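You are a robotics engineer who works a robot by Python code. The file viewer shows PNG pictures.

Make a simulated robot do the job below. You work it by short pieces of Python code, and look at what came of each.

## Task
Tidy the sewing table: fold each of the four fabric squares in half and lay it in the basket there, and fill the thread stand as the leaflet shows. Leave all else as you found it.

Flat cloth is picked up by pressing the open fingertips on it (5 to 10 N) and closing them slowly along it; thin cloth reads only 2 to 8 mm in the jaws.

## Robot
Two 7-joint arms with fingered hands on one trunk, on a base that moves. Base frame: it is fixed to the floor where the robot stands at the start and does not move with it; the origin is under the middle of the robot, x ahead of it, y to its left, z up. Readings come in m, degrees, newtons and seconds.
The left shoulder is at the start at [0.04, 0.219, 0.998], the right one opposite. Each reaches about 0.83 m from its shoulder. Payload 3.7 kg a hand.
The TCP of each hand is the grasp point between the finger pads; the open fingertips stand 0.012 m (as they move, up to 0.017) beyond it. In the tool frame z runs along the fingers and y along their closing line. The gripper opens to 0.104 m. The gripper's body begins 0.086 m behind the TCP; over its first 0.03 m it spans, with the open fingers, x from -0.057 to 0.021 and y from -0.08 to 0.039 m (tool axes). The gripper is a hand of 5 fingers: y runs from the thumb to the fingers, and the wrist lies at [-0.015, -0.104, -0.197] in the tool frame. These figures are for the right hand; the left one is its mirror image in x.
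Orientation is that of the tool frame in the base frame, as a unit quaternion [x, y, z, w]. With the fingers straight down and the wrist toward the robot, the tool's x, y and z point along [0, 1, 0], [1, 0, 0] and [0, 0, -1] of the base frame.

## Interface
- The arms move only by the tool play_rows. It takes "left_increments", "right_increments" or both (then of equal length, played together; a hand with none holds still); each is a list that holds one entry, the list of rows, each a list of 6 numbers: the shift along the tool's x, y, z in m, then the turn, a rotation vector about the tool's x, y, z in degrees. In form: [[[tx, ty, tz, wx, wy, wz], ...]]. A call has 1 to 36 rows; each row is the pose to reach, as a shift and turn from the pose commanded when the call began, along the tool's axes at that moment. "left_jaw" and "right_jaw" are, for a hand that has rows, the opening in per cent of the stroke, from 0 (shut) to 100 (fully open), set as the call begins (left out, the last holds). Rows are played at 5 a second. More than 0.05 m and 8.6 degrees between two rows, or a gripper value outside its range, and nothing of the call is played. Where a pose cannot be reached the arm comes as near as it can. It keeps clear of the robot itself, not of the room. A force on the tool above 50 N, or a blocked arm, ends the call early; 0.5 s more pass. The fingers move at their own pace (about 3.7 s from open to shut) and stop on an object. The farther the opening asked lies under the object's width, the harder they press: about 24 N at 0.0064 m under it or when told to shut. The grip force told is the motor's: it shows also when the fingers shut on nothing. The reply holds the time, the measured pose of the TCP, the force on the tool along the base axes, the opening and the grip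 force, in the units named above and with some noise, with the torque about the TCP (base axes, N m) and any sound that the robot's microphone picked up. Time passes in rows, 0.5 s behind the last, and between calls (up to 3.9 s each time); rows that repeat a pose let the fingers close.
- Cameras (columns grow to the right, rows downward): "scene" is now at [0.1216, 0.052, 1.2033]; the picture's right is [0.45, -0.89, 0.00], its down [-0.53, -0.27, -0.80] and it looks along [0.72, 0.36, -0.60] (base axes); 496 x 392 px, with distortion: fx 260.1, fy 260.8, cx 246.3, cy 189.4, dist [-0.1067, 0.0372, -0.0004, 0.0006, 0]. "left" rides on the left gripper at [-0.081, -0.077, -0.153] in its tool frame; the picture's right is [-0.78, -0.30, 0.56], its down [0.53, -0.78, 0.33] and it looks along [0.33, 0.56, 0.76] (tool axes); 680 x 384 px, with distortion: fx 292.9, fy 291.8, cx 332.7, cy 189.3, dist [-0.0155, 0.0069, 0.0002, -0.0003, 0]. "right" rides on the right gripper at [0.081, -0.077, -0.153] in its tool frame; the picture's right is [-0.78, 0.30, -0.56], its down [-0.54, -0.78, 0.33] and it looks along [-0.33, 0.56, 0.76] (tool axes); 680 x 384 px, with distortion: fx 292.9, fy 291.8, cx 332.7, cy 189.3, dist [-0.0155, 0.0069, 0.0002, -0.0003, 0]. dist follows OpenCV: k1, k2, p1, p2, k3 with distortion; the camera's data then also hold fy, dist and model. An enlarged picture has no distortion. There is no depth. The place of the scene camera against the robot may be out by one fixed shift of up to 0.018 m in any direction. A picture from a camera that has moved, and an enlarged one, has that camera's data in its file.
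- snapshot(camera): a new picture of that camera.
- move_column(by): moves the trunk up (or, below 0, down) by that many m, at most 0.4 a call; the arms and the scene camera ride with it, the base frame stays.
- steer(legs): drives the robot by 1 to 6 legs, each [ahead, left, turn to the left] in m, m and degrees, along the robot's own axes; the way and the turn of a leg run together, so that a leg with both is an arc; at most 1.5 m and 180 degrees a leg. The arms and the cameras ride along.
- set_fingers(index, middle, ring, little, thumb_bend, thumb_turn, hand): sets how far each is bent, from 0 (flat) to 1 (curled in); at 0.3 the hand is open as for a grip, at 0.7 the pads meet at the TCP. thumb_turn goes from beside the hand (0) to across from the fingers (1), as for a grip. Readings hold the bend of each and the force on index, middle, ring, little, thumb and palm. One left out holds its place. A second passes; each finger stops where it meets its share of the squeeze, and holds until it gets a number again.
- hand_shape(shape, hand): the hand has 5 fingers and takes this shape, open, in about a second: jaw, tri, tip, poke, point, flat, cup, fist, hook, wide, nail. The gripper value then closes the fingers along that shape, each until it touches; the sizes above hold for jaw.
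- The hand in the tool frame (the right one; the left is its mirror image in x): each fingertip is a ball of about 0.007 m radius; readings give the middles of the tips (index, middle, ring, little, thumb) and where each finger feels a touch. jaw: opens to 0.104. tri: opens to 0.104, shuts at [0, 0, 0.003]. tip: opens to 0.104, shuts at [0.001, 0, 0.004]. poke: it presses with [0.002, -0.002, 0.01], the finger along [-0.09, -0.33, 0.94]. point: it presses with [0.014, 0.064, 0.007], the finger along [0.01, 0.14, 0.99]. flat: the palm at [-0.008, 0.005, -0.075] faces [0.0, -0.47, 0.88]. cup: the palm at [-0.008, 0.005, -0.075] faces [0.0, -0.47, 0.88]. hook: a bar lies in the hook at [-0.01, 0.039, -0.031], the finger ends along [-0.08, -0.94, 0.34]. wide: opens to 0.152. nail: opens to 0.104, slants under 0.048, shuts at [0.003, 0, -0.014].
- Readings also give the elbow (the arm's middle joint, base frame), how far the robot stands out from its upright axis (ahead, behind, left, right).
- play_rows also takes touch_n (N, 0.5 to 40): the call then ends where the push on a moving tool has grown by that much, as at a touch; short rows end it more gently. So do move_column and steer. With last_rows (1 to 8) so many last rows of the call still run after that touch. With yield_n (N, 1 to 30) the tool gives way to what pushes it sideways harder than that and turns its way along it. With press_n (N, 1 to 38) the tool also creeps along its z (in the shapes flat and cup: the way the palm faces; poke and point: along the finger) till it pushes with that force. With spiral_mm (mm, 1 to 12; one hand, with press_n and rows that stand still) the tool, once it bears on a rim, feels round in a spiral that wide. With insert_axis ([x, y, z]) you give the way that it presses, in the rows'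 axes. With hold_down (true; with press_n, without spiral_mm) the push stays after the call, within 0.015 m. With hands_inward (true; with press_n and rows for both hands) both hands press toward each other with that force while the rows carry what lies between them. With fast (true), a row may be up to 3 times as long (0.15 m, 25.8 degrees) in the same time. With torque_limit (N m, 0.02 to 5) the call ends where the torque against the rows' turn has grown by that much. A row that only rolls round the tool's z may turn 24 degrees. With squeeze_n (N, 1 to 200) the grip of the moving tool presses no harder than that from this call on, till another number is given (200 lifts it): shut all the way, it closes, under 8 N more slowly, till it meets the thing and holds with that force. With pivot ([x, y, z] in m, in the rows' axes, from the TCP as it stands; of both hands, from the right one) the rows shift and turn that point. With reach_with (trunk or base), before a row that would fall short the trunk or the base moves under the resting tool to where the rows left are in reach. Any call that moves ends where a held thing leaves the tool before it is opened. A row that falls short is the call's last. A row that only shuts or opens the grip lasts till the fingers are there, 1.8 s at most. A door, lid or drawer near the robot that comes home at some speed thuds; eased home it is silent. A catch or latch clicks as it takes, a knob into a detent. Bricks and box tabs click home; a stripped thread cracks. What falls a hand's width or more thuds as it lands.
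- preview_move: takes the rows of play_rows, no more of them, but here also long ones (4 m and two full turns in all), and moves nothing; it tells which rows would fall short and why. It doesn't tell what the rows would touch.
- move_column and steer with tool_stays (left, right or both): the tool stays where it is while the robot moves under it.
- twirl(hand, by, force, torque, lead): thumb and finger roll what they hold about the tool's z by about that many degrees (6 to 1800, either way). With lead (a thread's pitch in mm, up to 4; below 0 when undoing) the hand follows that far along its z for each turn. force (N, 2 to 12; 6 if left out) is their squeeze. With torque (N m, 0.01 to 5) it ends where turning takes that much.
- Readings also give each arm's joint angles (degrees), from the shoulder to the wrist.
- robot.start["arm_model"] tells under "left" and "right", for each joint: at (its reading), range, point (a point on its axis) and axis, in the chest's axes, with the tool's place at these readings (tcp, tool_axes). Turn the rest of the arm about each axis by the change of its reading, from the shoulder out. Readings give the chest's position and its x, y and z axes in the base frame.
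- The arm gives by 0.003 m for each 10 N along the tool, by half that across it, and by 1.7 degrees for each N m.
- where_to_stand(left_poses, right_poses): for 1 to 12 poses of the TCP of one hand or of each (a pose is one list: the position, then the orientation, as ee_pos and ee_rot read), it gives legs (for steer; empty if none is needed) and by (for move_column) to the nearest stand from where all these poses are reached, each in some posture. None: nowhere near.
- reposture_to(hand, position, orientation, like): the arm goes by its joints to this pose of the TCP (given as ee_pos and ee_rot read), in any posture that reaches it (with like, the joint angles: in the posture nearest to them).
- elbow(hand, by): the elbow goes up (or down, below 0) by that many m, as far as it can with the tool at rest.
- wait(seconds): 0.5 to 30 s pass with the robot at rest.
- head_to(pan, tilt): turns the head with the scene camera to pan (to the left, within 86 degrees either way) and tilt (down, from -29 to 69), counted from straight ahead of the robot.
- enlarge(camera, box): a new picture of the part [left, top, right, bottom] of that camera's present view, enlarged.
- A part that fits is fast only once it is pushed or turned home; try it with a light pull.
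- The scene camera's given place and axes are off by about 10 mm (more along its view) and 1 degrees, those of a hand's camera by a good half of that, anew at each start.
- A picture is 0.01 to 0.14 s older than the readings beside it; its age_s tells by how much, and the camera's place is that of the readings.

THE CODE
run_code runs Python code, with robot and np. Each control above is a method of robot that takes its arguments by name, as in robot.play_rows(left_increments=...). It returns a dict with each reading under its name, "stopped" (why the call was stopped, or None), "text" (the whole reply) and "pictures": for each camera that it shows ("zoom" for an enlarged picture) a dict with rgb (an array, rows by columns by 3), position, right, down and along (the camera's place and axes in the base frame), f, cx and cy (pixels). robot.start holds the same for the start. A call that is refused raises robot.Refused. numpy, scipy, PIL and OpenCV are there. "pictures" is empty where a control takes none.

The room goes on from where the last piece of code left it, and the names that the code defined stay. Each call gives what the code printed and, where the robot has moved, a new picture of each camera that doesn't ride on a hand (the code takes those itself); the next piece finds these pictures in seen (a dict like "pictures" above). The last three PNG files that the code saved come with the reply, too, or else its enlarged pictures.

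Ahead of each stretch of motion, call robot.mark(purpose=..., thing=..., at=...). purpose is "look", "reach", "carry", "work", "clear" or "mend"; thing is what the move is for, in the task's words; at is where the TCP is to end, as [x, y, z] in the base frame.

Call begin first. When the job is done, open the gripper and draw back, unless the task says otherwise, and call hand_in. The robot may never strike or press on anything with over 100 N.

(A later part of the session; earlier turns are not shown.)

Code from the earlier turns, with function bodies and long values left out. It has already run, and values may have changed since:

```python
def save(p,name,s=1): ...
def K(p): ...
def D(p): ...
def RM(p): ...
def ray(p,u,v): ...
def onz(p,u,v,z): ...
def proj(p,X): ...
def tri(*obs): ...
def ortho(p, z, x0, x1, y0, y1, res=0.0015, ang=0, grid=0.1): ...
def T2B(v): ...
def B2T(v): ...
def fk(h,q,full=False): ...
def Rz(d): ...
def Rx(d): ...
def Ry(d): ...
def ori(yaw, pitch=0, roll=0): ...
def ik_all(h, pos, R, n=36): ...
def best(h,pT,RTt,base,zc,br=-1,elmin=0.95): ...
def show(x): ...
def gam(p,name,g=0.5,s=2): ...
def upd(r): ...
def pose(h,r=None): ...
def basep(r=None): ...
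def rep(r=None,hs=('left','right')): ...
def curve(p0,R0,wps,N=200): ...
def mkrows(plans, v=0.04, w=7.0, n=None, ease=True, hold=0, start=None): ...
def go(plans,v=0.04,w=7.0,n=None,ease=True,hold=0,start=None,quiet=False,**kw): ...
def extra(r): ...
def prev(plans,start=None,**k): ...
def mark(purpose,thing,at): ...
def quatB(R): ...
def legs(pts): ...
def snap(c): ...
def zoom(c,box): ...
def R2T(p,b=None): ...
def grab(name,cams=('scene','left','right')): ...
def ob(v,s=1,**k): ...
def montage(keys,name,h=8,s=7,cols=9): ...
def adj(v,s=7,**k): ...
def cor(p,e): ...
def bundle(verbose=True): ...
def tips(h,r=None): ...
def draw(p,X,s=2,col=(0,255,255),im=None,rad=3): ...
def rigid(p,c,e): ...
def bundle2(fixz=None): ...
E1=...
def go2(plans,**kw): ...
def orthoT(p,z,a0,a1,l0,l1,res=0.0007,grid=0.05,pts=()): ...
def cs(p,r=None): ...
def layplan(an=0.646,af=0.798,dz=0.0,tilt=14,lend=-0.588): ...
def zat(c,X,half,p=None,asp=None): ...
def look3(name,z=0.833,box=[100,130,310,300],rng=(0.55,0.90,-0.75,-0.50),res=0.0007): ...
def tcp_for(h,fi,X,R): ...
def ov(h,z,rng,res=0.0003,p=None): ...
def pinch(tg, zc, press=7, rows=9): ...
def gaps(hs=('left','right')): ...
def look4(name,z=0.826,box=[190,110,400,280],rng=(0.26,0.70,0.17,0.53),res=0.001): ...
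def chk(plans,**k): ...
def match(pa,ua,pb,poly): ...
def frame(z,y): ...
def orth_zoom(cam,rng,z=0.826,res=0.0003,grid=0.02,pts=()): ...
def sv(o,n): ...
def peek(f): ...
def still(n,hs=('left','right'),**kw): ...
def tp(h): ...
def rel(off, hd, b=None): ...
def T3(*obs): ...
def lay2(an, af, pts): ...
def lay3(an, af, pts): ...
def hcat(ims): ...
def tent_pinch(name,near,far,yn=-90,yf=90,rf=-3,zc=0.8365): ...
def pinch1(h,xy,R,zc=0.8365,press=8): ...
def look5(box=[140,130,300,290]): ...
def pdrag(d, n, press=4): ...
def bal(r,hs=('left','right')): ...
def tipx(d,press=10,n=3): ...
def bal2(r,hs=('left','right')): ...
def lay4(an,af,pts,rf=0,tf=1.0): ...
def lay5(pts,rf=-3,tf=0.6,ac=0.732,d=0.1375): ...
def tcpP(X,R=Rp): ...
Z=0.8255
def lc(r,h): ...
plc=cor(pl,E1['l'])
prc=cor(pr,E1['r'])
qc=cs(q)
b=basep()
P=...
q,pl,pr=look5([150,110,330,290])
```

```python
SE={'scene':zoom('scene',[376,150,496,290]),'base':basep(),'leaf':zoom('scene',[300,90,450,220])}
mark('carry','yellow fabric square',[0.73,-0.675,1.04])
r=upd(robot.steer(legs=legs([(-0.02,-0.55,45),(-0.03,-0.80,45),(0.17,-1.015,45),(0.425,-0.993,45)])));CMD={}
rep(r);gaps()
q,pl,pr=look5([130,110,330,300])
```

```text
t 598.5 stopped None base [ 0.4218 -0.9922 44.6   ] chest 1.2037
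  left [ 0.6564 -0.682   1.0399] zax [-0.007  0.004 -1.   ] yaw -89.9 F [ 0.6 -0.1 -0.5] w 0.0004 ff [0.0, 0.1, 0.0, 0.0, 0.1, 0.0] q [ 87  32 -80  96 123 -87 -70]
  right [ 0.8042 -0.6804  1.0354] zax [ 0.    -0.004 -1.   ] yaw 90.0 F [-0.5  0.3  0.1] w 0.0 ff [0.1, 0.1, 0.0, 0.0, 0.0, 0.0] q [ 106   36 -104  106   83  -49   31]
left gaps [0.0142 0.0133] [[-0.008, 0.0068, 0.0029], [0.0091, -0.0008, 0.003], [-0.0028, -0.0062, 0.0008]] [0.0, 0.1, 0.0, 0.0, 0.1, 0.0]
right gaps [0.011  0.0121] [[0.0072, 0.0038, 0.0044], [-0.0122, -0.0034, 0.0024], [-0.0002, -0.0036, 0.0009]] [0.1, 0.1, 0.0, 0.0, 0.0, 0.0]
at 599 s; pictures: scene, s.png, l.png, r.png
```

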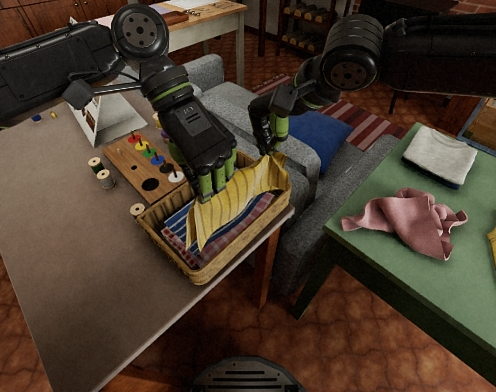

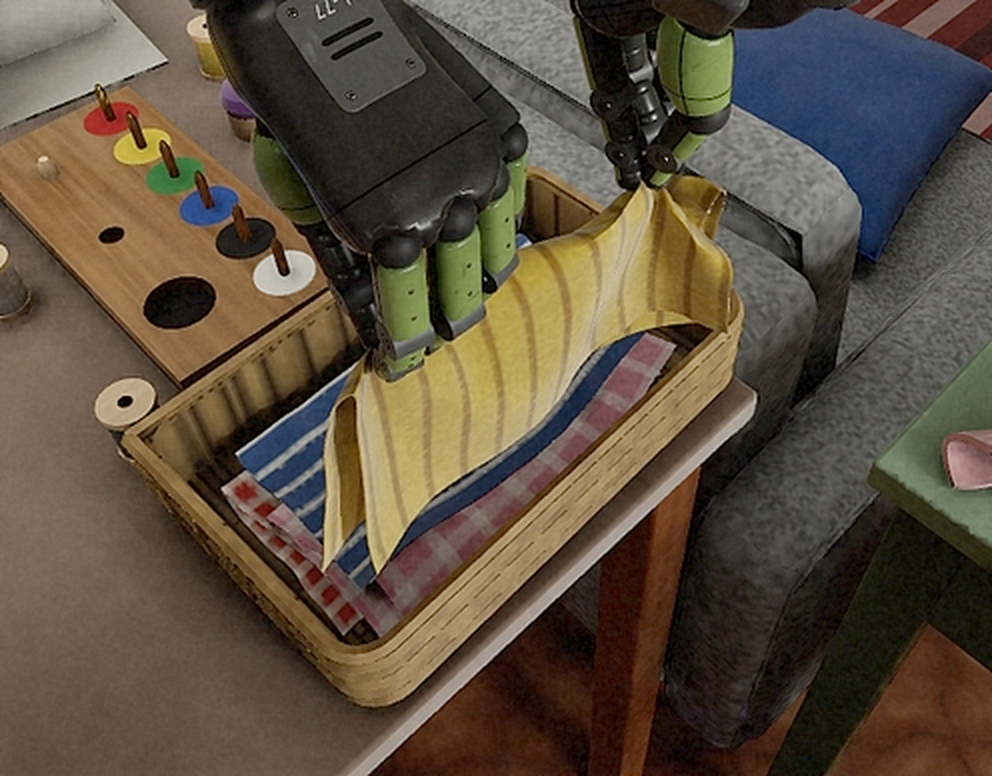

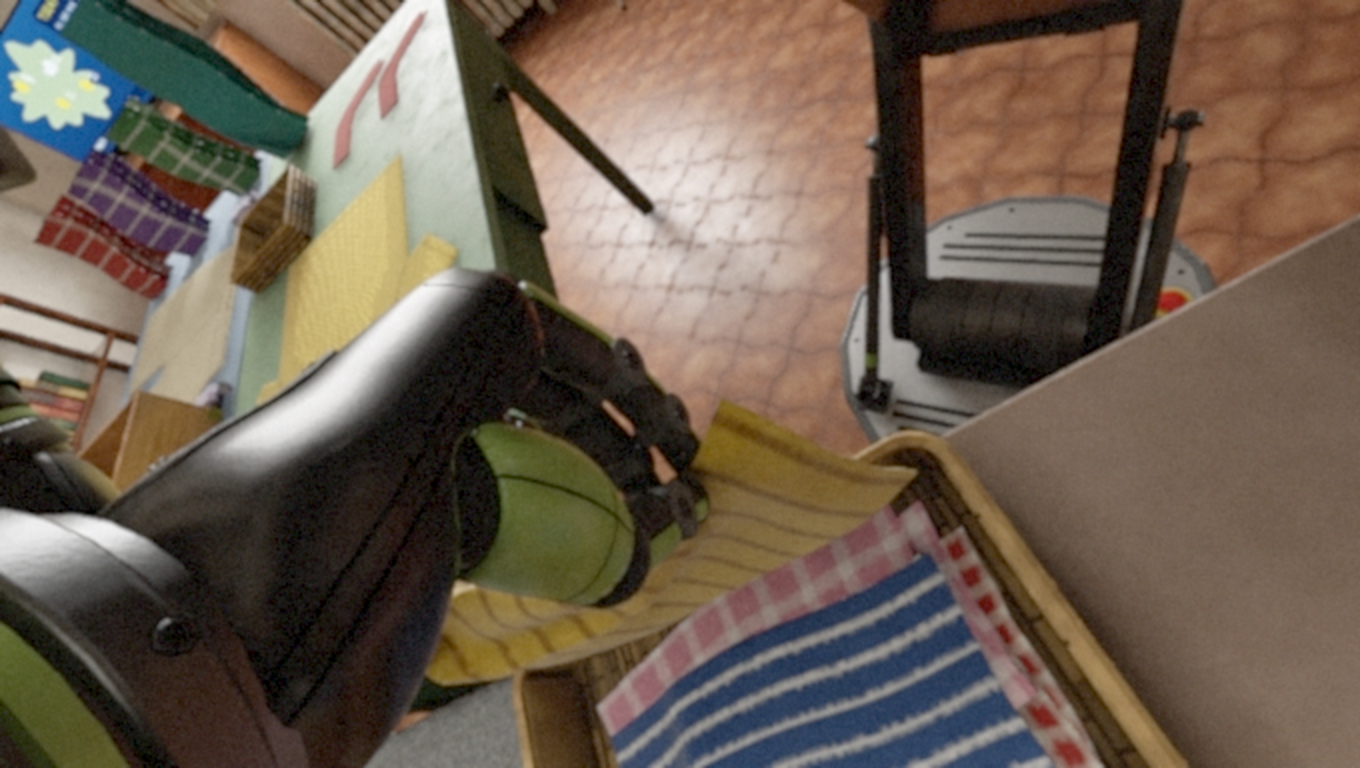

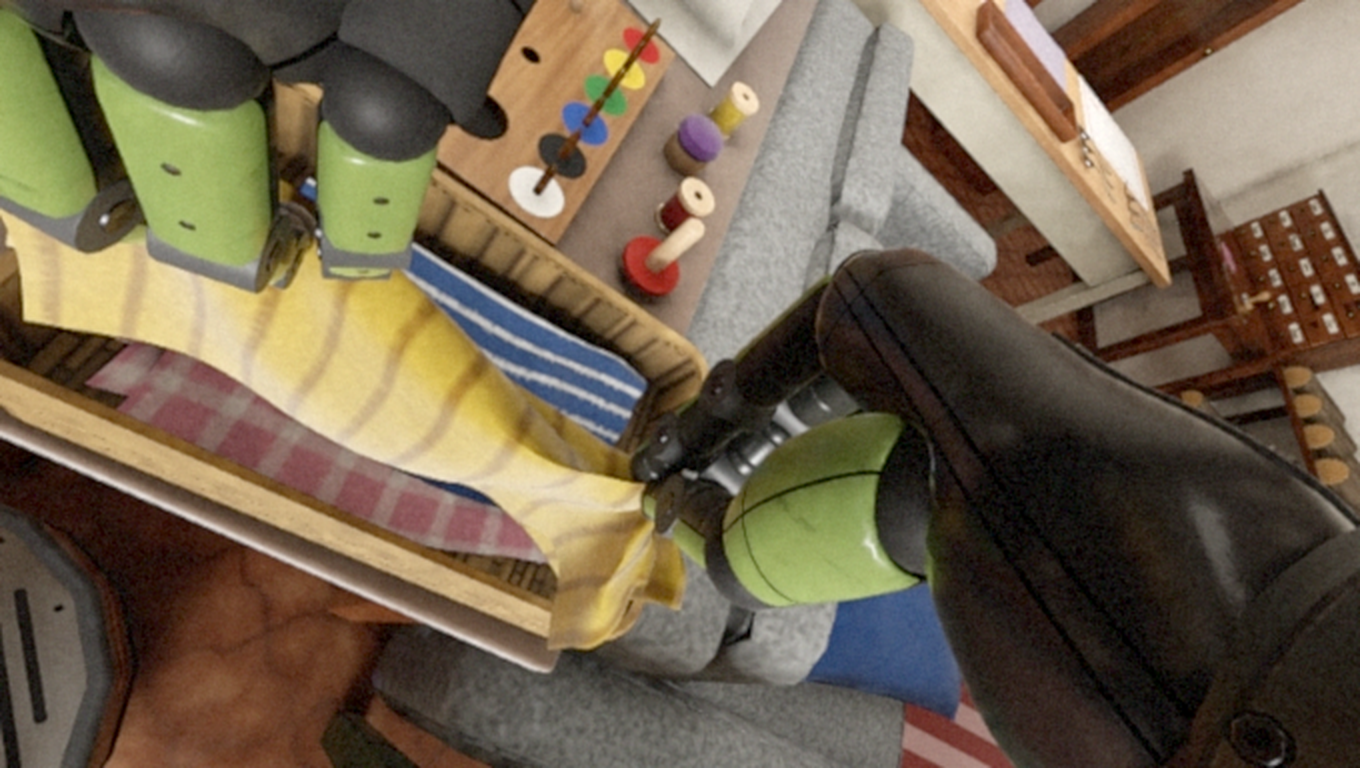

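```python
plc=cor(pl,E1['l']);prc=cor(pr,E1['r']);qc=cs(q)
print('near left bottom',T3((qc,323/2,574/2),(plc,917/2,471/2)))
print('near right bottom',T3((qc,379/2,575/2),(prc,25/2,320/2)))
print('far right bottom',T3((qc,728/2,333/2),(prc,547/2,650/2)))
print('far crest',T3((qc,725/2,191/2),(prc,681/2,609/2)))
print('mid hem',T3((qc,519/2,437/2),(prc,330/2,440/2)))
print('hem s7',T3((qc,615/2,335/2),(prc,525/2,527/2)))
z1=zoom('scene',[230,135,310,215]);gam(z1,'s.png',0.6,2)
z3=zoom('right',[220,200,420,350]);gam(z3,'r.png',0.7,2)
```

```text
near left bottom (array([ 0.5942, -0.6804,  0.9271]), [0.0031, 0.0031])
near right bottom (array([ 0.6101, -0.6965,  0.9207]), [0.0009, 0.0009])
far right bottom (array([ 0.8282, -0.7249,  0.9301]), [0.0014, 0.0014])
far crest (array([ 0.8254, -0.7102,  1.0254]), [0.0012, 0.0012])
mid hem (array([ 0.7101, -0.6844,  0.9139]), [0.0006, 0.0006])
hem s7 (array([ 0.8017, -0.6734,  0.906 ]), [0.005, 0.005])
at 599 s; pictures: s.png, r.png
```

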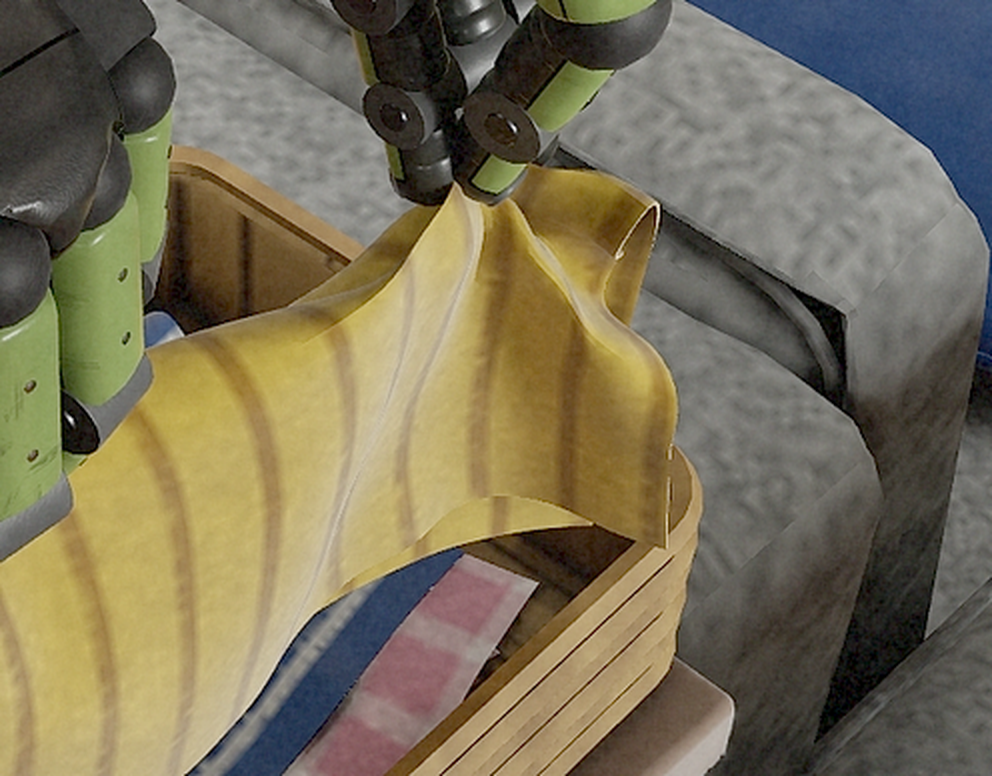

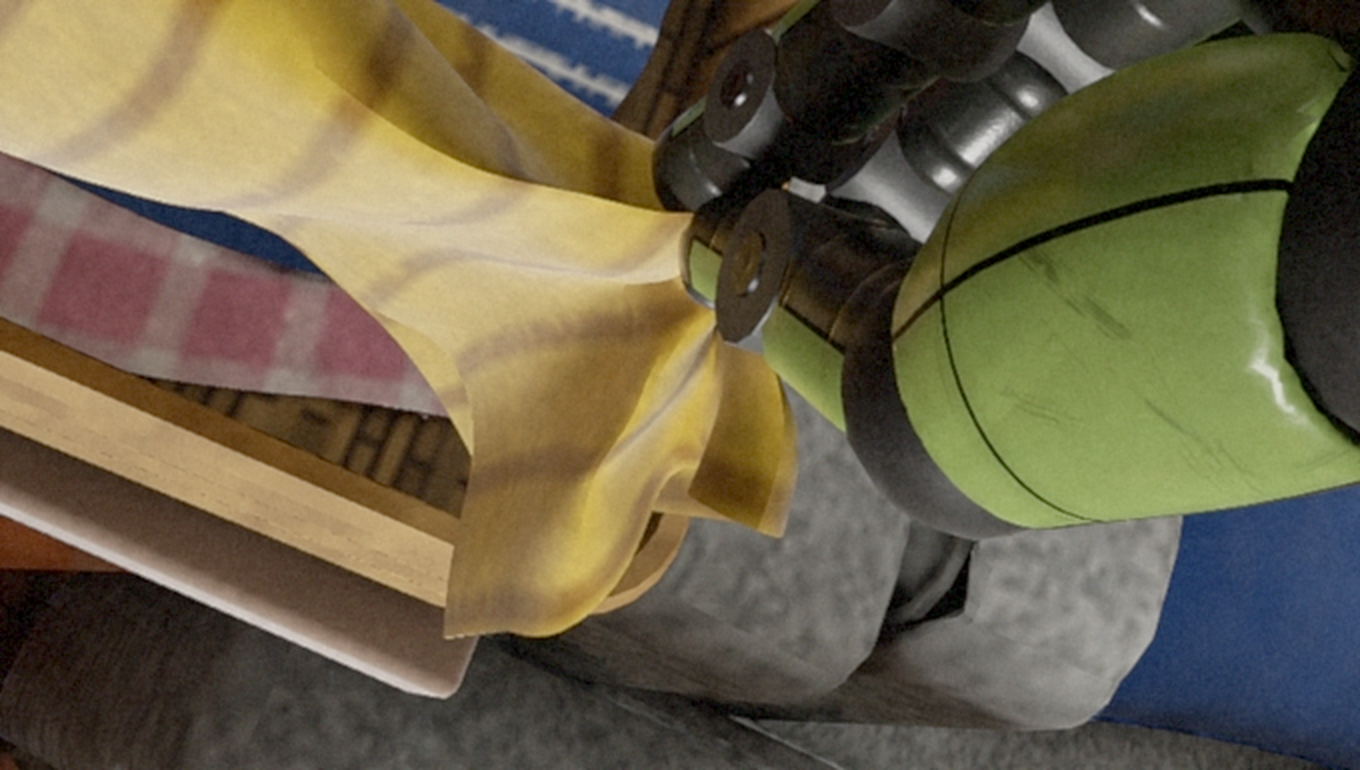

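```python
P={'left':[(np.array([0.663,-0.668,1.025]),ori(-90,0)),(np.array([0.663,-0.668,1.0]),ori(-90,0))],
   'right':[(np.array([0.8115,-0.664,1.025]),ori(108,0)),(np.array([0.8115,-0.664,1.0]),ori(115,0))]}
chk(P,v=0.015,w=5)
mark('carry','yellow fabric square',[0.737,-0.666,1.0])
r=go2(P,v=0.015,w=5,hold=2);gaps()
q,pl,pr=look5([150,130,310,290])
```

```text
t 601.6 stopped None base [ 0.4216 -0.9922 44.6   ] chest 1.2033
  left [ 0.6632 -0.6677  0.9999] zax [ 0.001  0.002 -1.   ] yaw -89.9 F [ 1.3 -0.2 -0.4] w 0.0004 ff [0.1, 0.1, 0.0, 0.0, 0.0, 0.1] q [ 83  32 -81  93 120 -86 -75]
  right [ 0.8114 -0.6643  1.    ] zax [-0.004  0.001 -1.   ] yaw 114.6 F [-2.4  0.4  0.1] w 0.0 ff [0.0, 0.0, 0.0, 0.0, 0.0, 0.0] q [ 95  33 -98  92 103 -48 -15]
   > left joints allow a turn about the tool's z of: [120.0, -250.0]
   > right joints allow a turn about the tool's z of: [130.0, -100.0]
left gaps [0.0142 0.0133] [[-0.008, 0.0068, 0.0029], [0.0091, -0.0008, 0.003], [-0.0028, -0.0062, 0.0008]] [0.1, 0.1, 0.0, 0.0, 0.0, 0.1]
right gaps [0.0104 0.0128] [[0.0076, 0.0039, 0.0052], [-0.0121, -0.0043, 0.002], [0.0002, -0.0014, 0.0001]] [0.0, 0.0, 0.0, 0.0, 0.0, 0.0]
at 602 s; pictures: scene, s.png, l.png, r.png
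```

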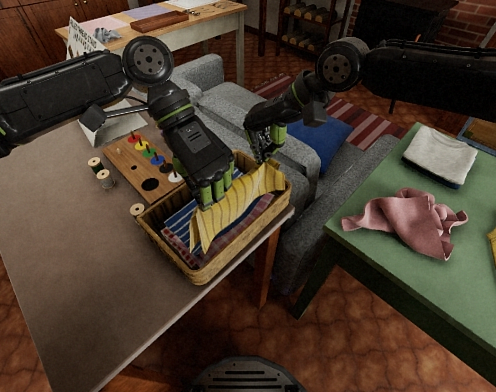

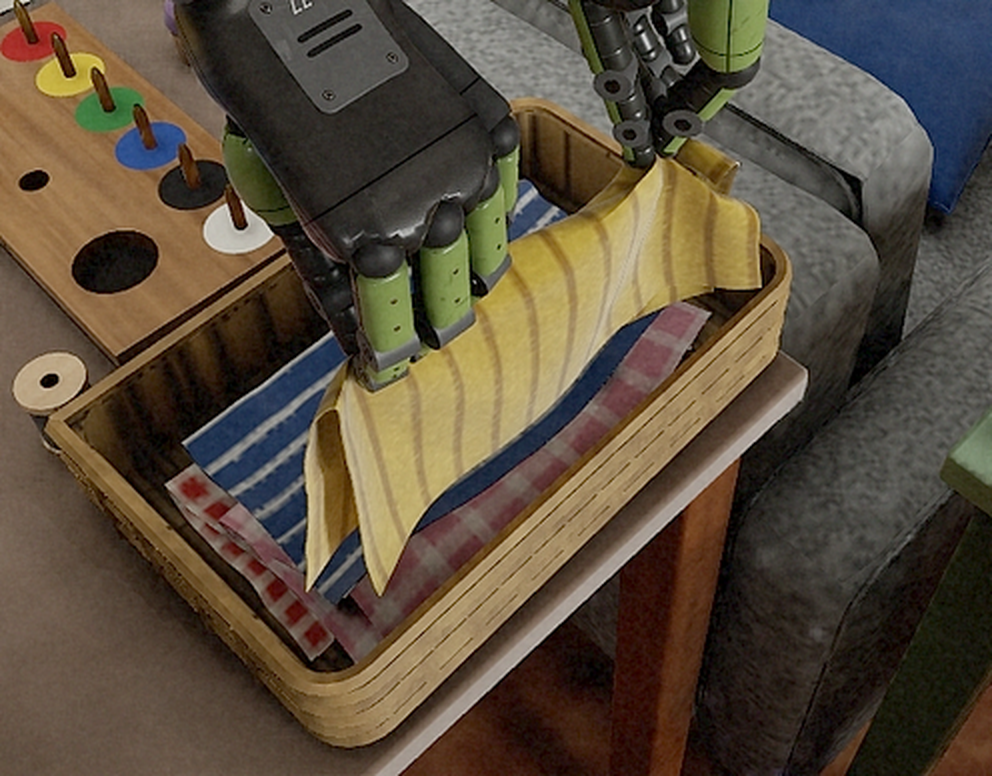

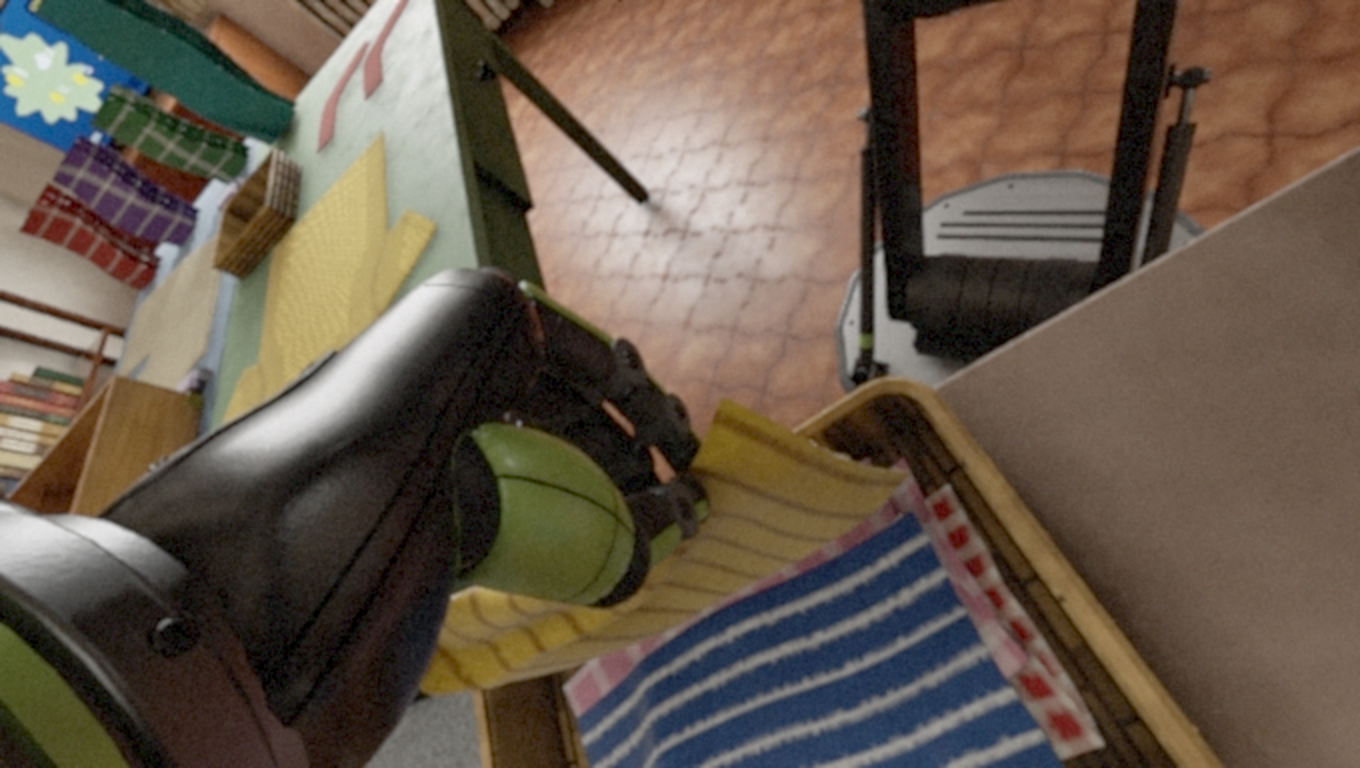

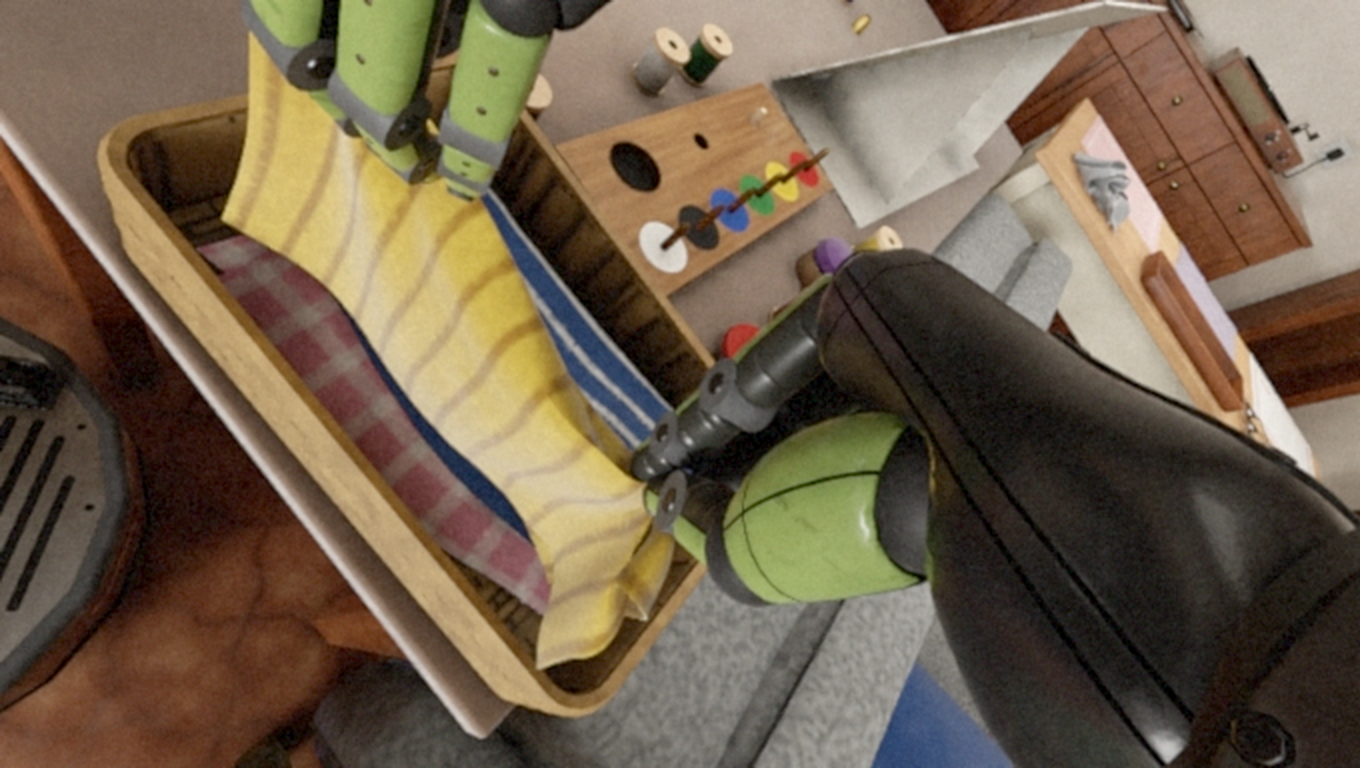

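```python
pts=[(-0.684,0.984,0,113),(-0.683,0.967,0,112),(-0.662,0.945,3,110),(-0.63,0.917,7,108),(-0.598,0.899,12,106),(-0.574,0.893,14,105)]
P={'left':[(np.array([0.664,l,z]),ori(-90,t)) for l,z,t,y in pts],'right':[(np.array([0.809,l+0.004,z]),ori(y,-t*0.6,-2)) for l,z,t,y in pts]}
chk(P,v=0.012)
mark('carry','yellow fabric square',[0.737,-0.572,0.893])
r=go2(P,v=0.012,hold=2);gaps()
q,pl,pr=look5([150,130,310,290])
```

```text
t 606.3 stopped None base [ 0.4216 -0.9922 44.6   ] chest 1.2039
  left [ 0.6646 -0.5735  0.8934] zax [ 0.001 -0.24  -0.971] yaw -90.0 F [ 0.9  0.1 -0.3] w 0.0004 ff [0.0, 0.0, 0.0, 0.1, 0.0, 0.0] q [  71   27  -81   56  124  -97 -108]
  right [ 0.8096 -0.5707  0.8929] zax [ 0.072 -0.13  -0.989] yaw 105.4 F [-1.1  0.  -0.4] w 0.0 ff [0.0, 0.1, 0.0, 0.1, 0.0, 0.0] q [  86   10 -104   63   95  -47   -9]
   > left joints allow a turn about the tool's z of: [70.0, -260.0]
   > right joints allow a turn about the tool's z of: [110.0, -40.0]
left gaps [0.0142 0.0133] [[-0.008, 0.0068, 0.0029], [0.0091, -0.0008, 0.003], [-0.0028, -0.0062, 0.0008]] [0.0, 0.0, 0.0, 0.1, 0.0, 0.0]
right gaps [0.0104 0.0128] [[0.0076, 0.0039, 0.0052], [-0.0121, -0.0043, 0.002], [0.0002, -0.0014, 0.0001]] [0.0, 0.1, 0.0, 0.1, 0.0, 0.0]
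at 608 s; pictures: scene, s.png, l.png, r.png
```

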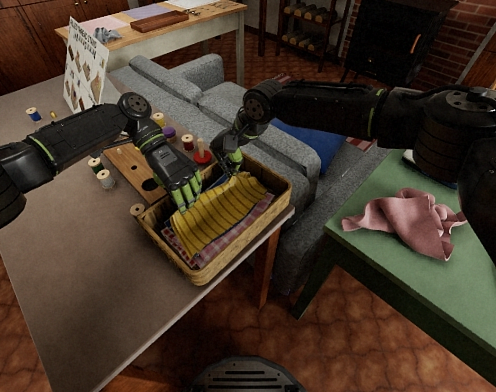

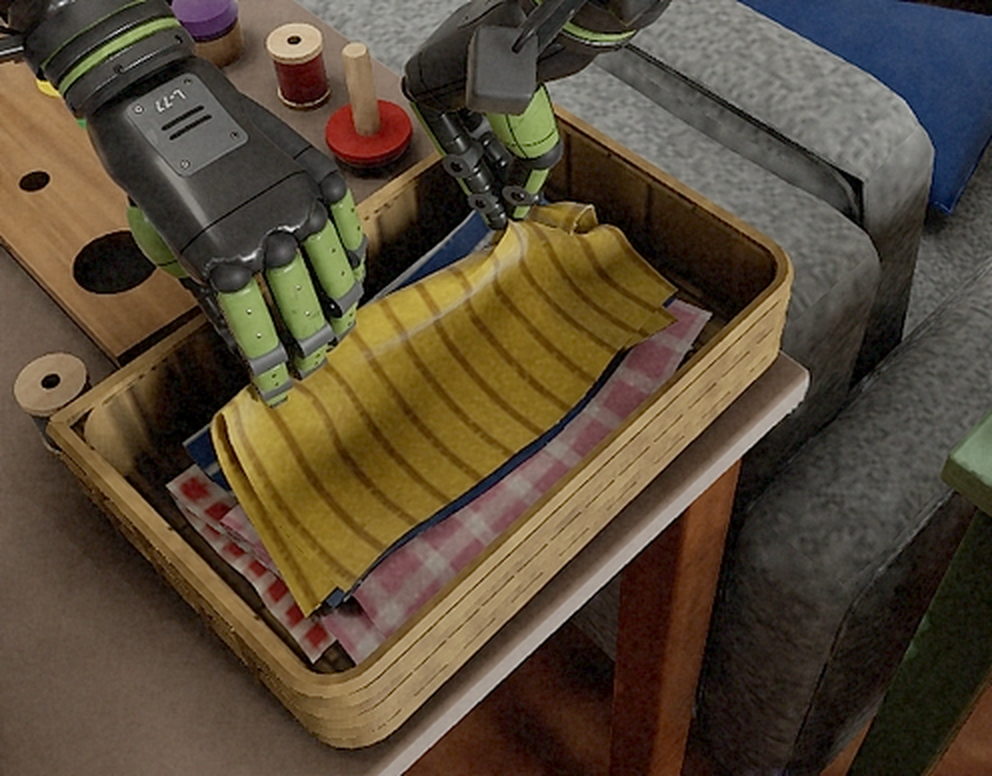

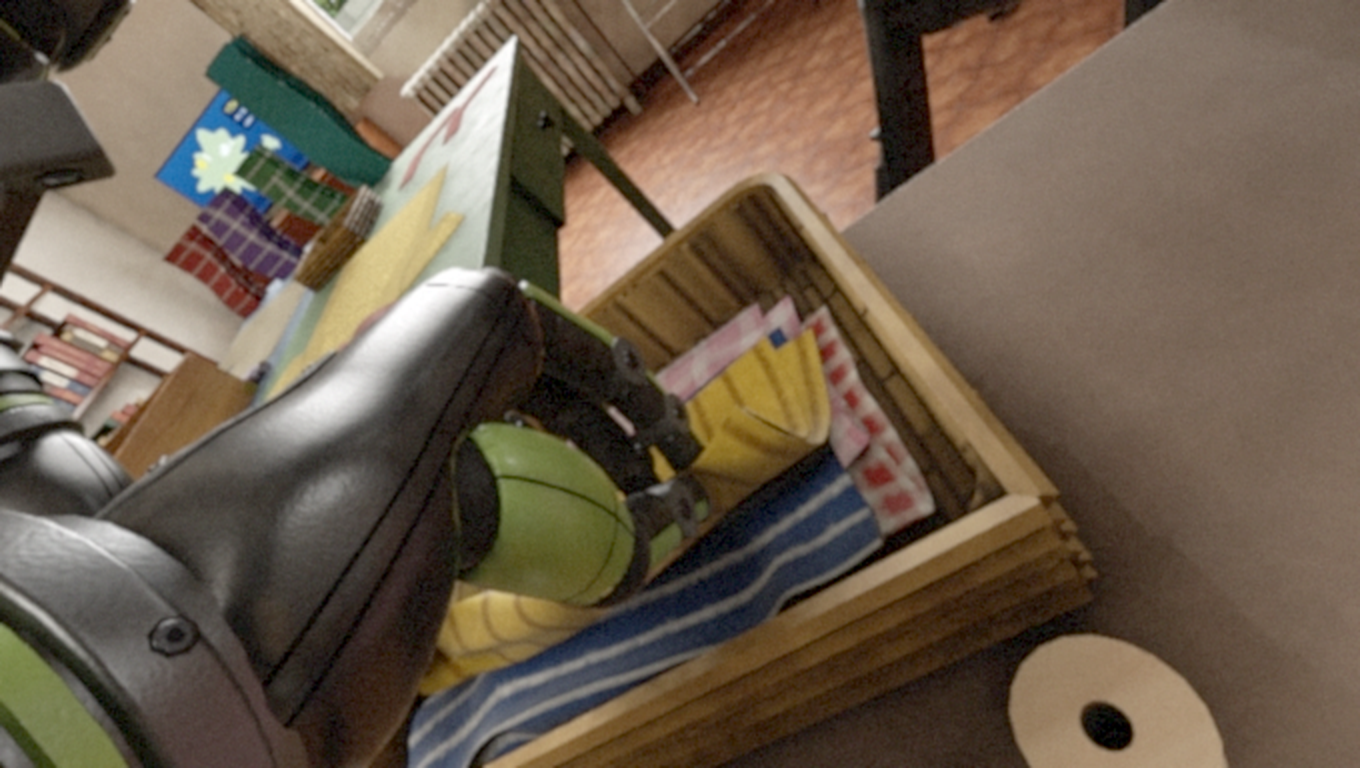

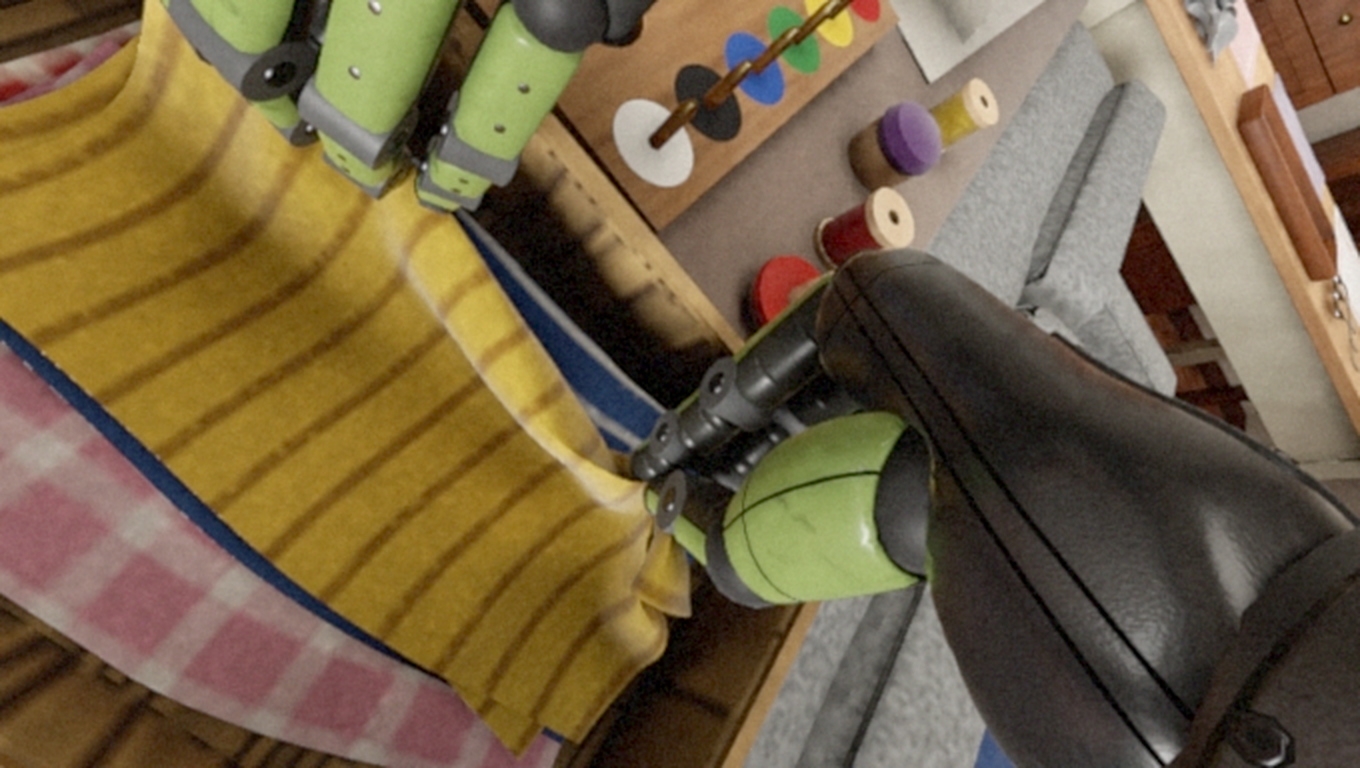

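```python
P={'left':[(np.array([0.664,-0.571,0.887]),ori(-90,14))],'right':[(np.array([0.809,-0.567,0.887]),ori(105,-8.4,-2))]}
r=go2(P,v=0.006,touch_n=4,quiet=True);rep(r)
mark('clear','yellow fabric square',[0.735,-0.585,0.95])
r=still(5,left_jaw=22,right_jaw=22);rep(r)
P={'left':[(np.array([0.664,-0.573,0.91]),ori(-90,12)),(np.array([0.66,-0.59,0.95]),ori(-90,6))],'right':[(np.array([0.809,-0.57,0.91]),ori(104,-7,-2)),(np.array([0.805,-0.585,0.95]),ori(98,-3,0))]}
r=go2(P,v=0.02,hold=1)
q,pl,pr=look5([150,130,310,290])
```

```text
t 608.8 stopped None base [ 0.4216 -0.9922 44.6   ] chest 1.2039
  left [ 0.6647 -0.5708  0.8874] zax [ 0.    -0.241 -0.97 ] yaw -90.1 F [ 0.8  0.2 -0.2] w 0.0004 ff [0.1, 0.0, 0.1, 0.0, 0.0, 0.1] q [  71   26  -81   54  124  -97 -109]
  right [ 0.8097 -0.5675  0.8874] zax [ 0.072 -0.13  -0.989] yaw 105.4 F [-0.9  0.   0.1] w 0.0 ff [0.0, 0.1, 0.0, 0.1, 0.0, 0.1] q [  85    9 -103   62   95  -47  -10]
t 610.7 stopped None base [ 0.4216 -0.9922 44.6   ] chest 1.2039
  left [ 0.6639 -0.5707  0.8873] zax [ 0.002 -0.242 -0.97 ] yaw -90.0 F [ 0.1  0.3 -0.3] w 0.0232 ff [0.1, 0.1, 0.0, 0.0, 0.1, 0.1] q [  71   27  -81   54  124  -97 -109]
  right [ 0.8093 -0.5667  0.8873] zax [ 0.072 -0.13  -0.989] yaw 105.4 F [-0.2 -0.   0.3] w 0.0224 ff [0.0, 0.0, 0.1, 0.0, 0.1, 0.0] q [  85    9 -103   62   95  -47  -10]
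t 612.2 stopped None base [ 0.4216 -0.9922 44.6   ] chest 1.2038
  left [ 0.6604 -0.5899  0.9505] zax [ 0.001 -0.103 -0.995] yaw -90.0 F [ 0.1  0.5 -0.3] w 0.0232 ff [0.1, 0.0, 0.0, 0.0, 0.0, 0.1] q [ 78  33 -82  74 122 -92 -94]
  right [ 0.8051 -0.5857  0.9506] zax [ 0.01  -0.056 -0.998] yaw 98.1 F [-0.2 -0.2  0. ] w 0.0224 ff [0.0, 0.1, 0.0, 0.0, 0.0, 0.0] q [  93   17 -104   78   91  -44    8]
   > left joints allow a turn about the tool's z of: [90.0, -240.0]
   > right joints allow a turn about the tool's z of: [120.0, -60.0]
at 612 s; pictures: scene, s.png, l.png, r.png
```

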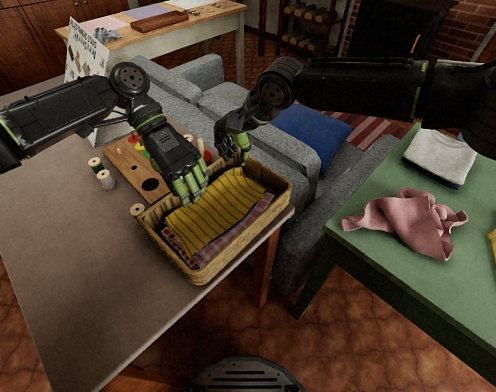

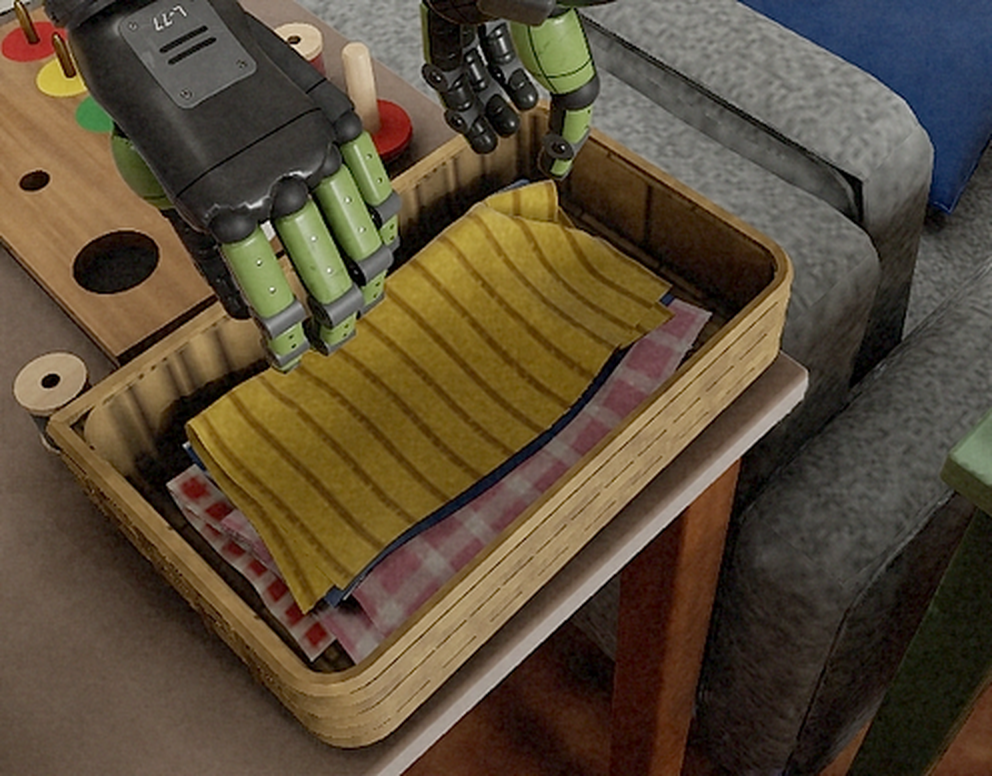

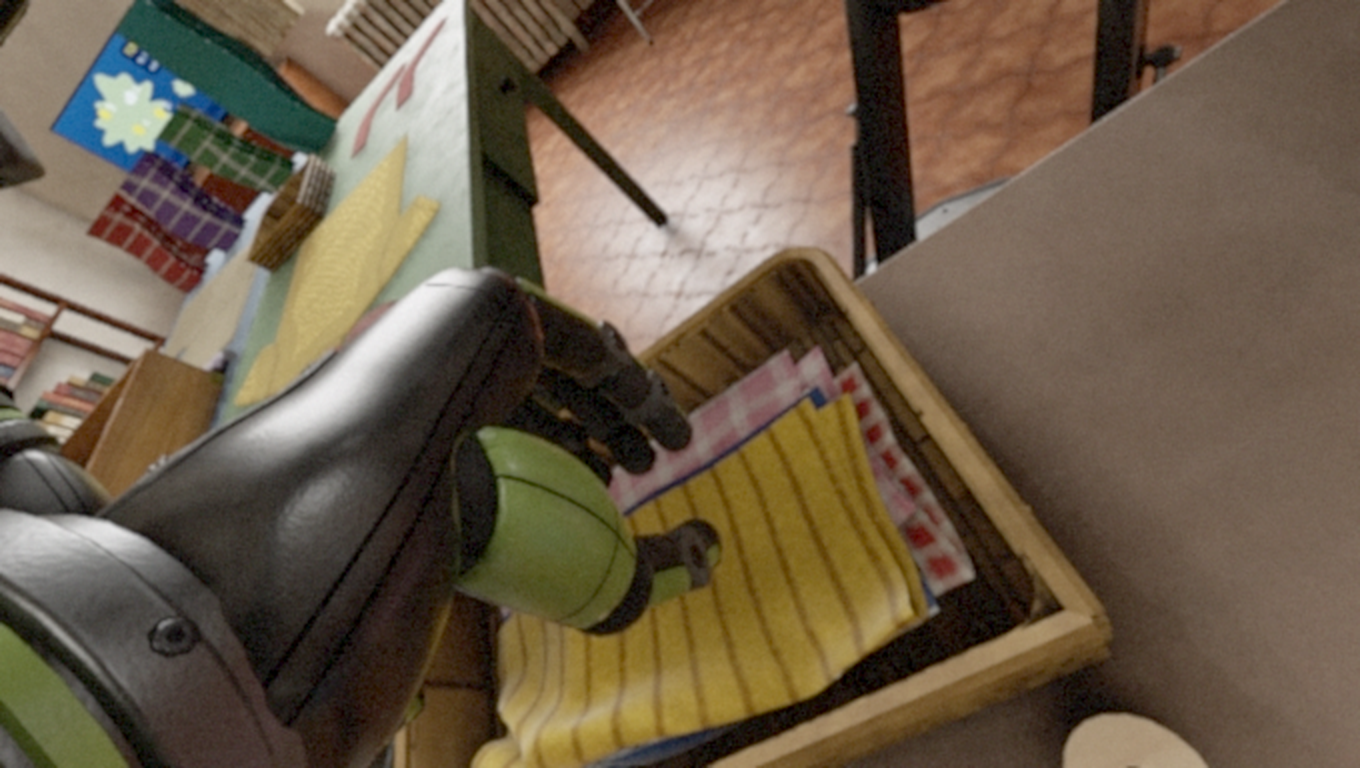

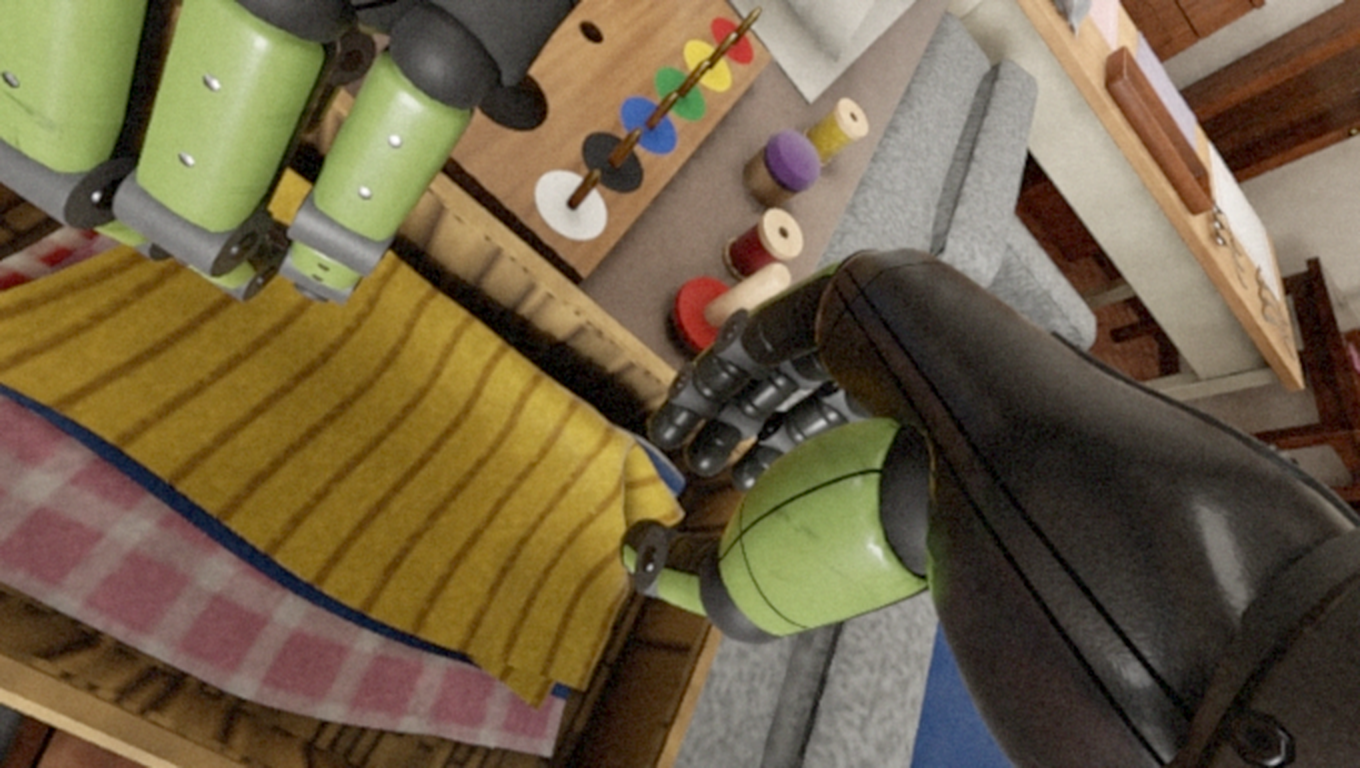

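```python
plc=cor(pl,E1['l']);prc=cor(pr,E1['r']);qc=cs(q)
print('near under',T3((qc,304/2,616/2),(plc,851/2,394/2)),'near top',T3((qc,333/2,587/2),(plc,808/2,397/2)))
print('far under',T3((qc,674/2,316/2),(prc,539/2,708/2)),'far top',T3((qc,671/2,286/2),(prc,585/2,690/2)))
SF={'right':pr,'left':pl,'base':basep()}
SF['rz']=zoom('right',[220,0,460,190]);gam(SF['rz'],'r.png',0.8,2)
SF['scene']=zoom('scene',[80,125,170,225]);gam(SF['scene'],'s.png',0.7,2)
print(E1)
gam(SE['leaf'],'l.png',0.8,2)
```

```text
near under (array([ 0.6062, -0.6498,  0.8388]), [0.0027, 0.0027]) near top (array([ 0.6224, -0.6537,  0.8507]), [0.0035, 0.0035])
far under (array([ 0.8534, -0.651 ,  0.8309]), [0.0011, 0.0011]) far top (array([ 0.8695, -0.635 ,  0.8295]), [0.0015, 0.0015])
{'s': array([-0.0003,  0.0096,  0.0202,  0.0017, -0.001 , -0.0016]), 'l': array([-0.003 ,  0.0016,  0.    ,  0.0045,  0.007 ,  0.007 ]), 'r': array([-0.001 ,  0.001 ,  0.003 , -0.007 , -0.0035,  0.    ])}
at 612 s; pictures: r.png, s.png, l.png
```

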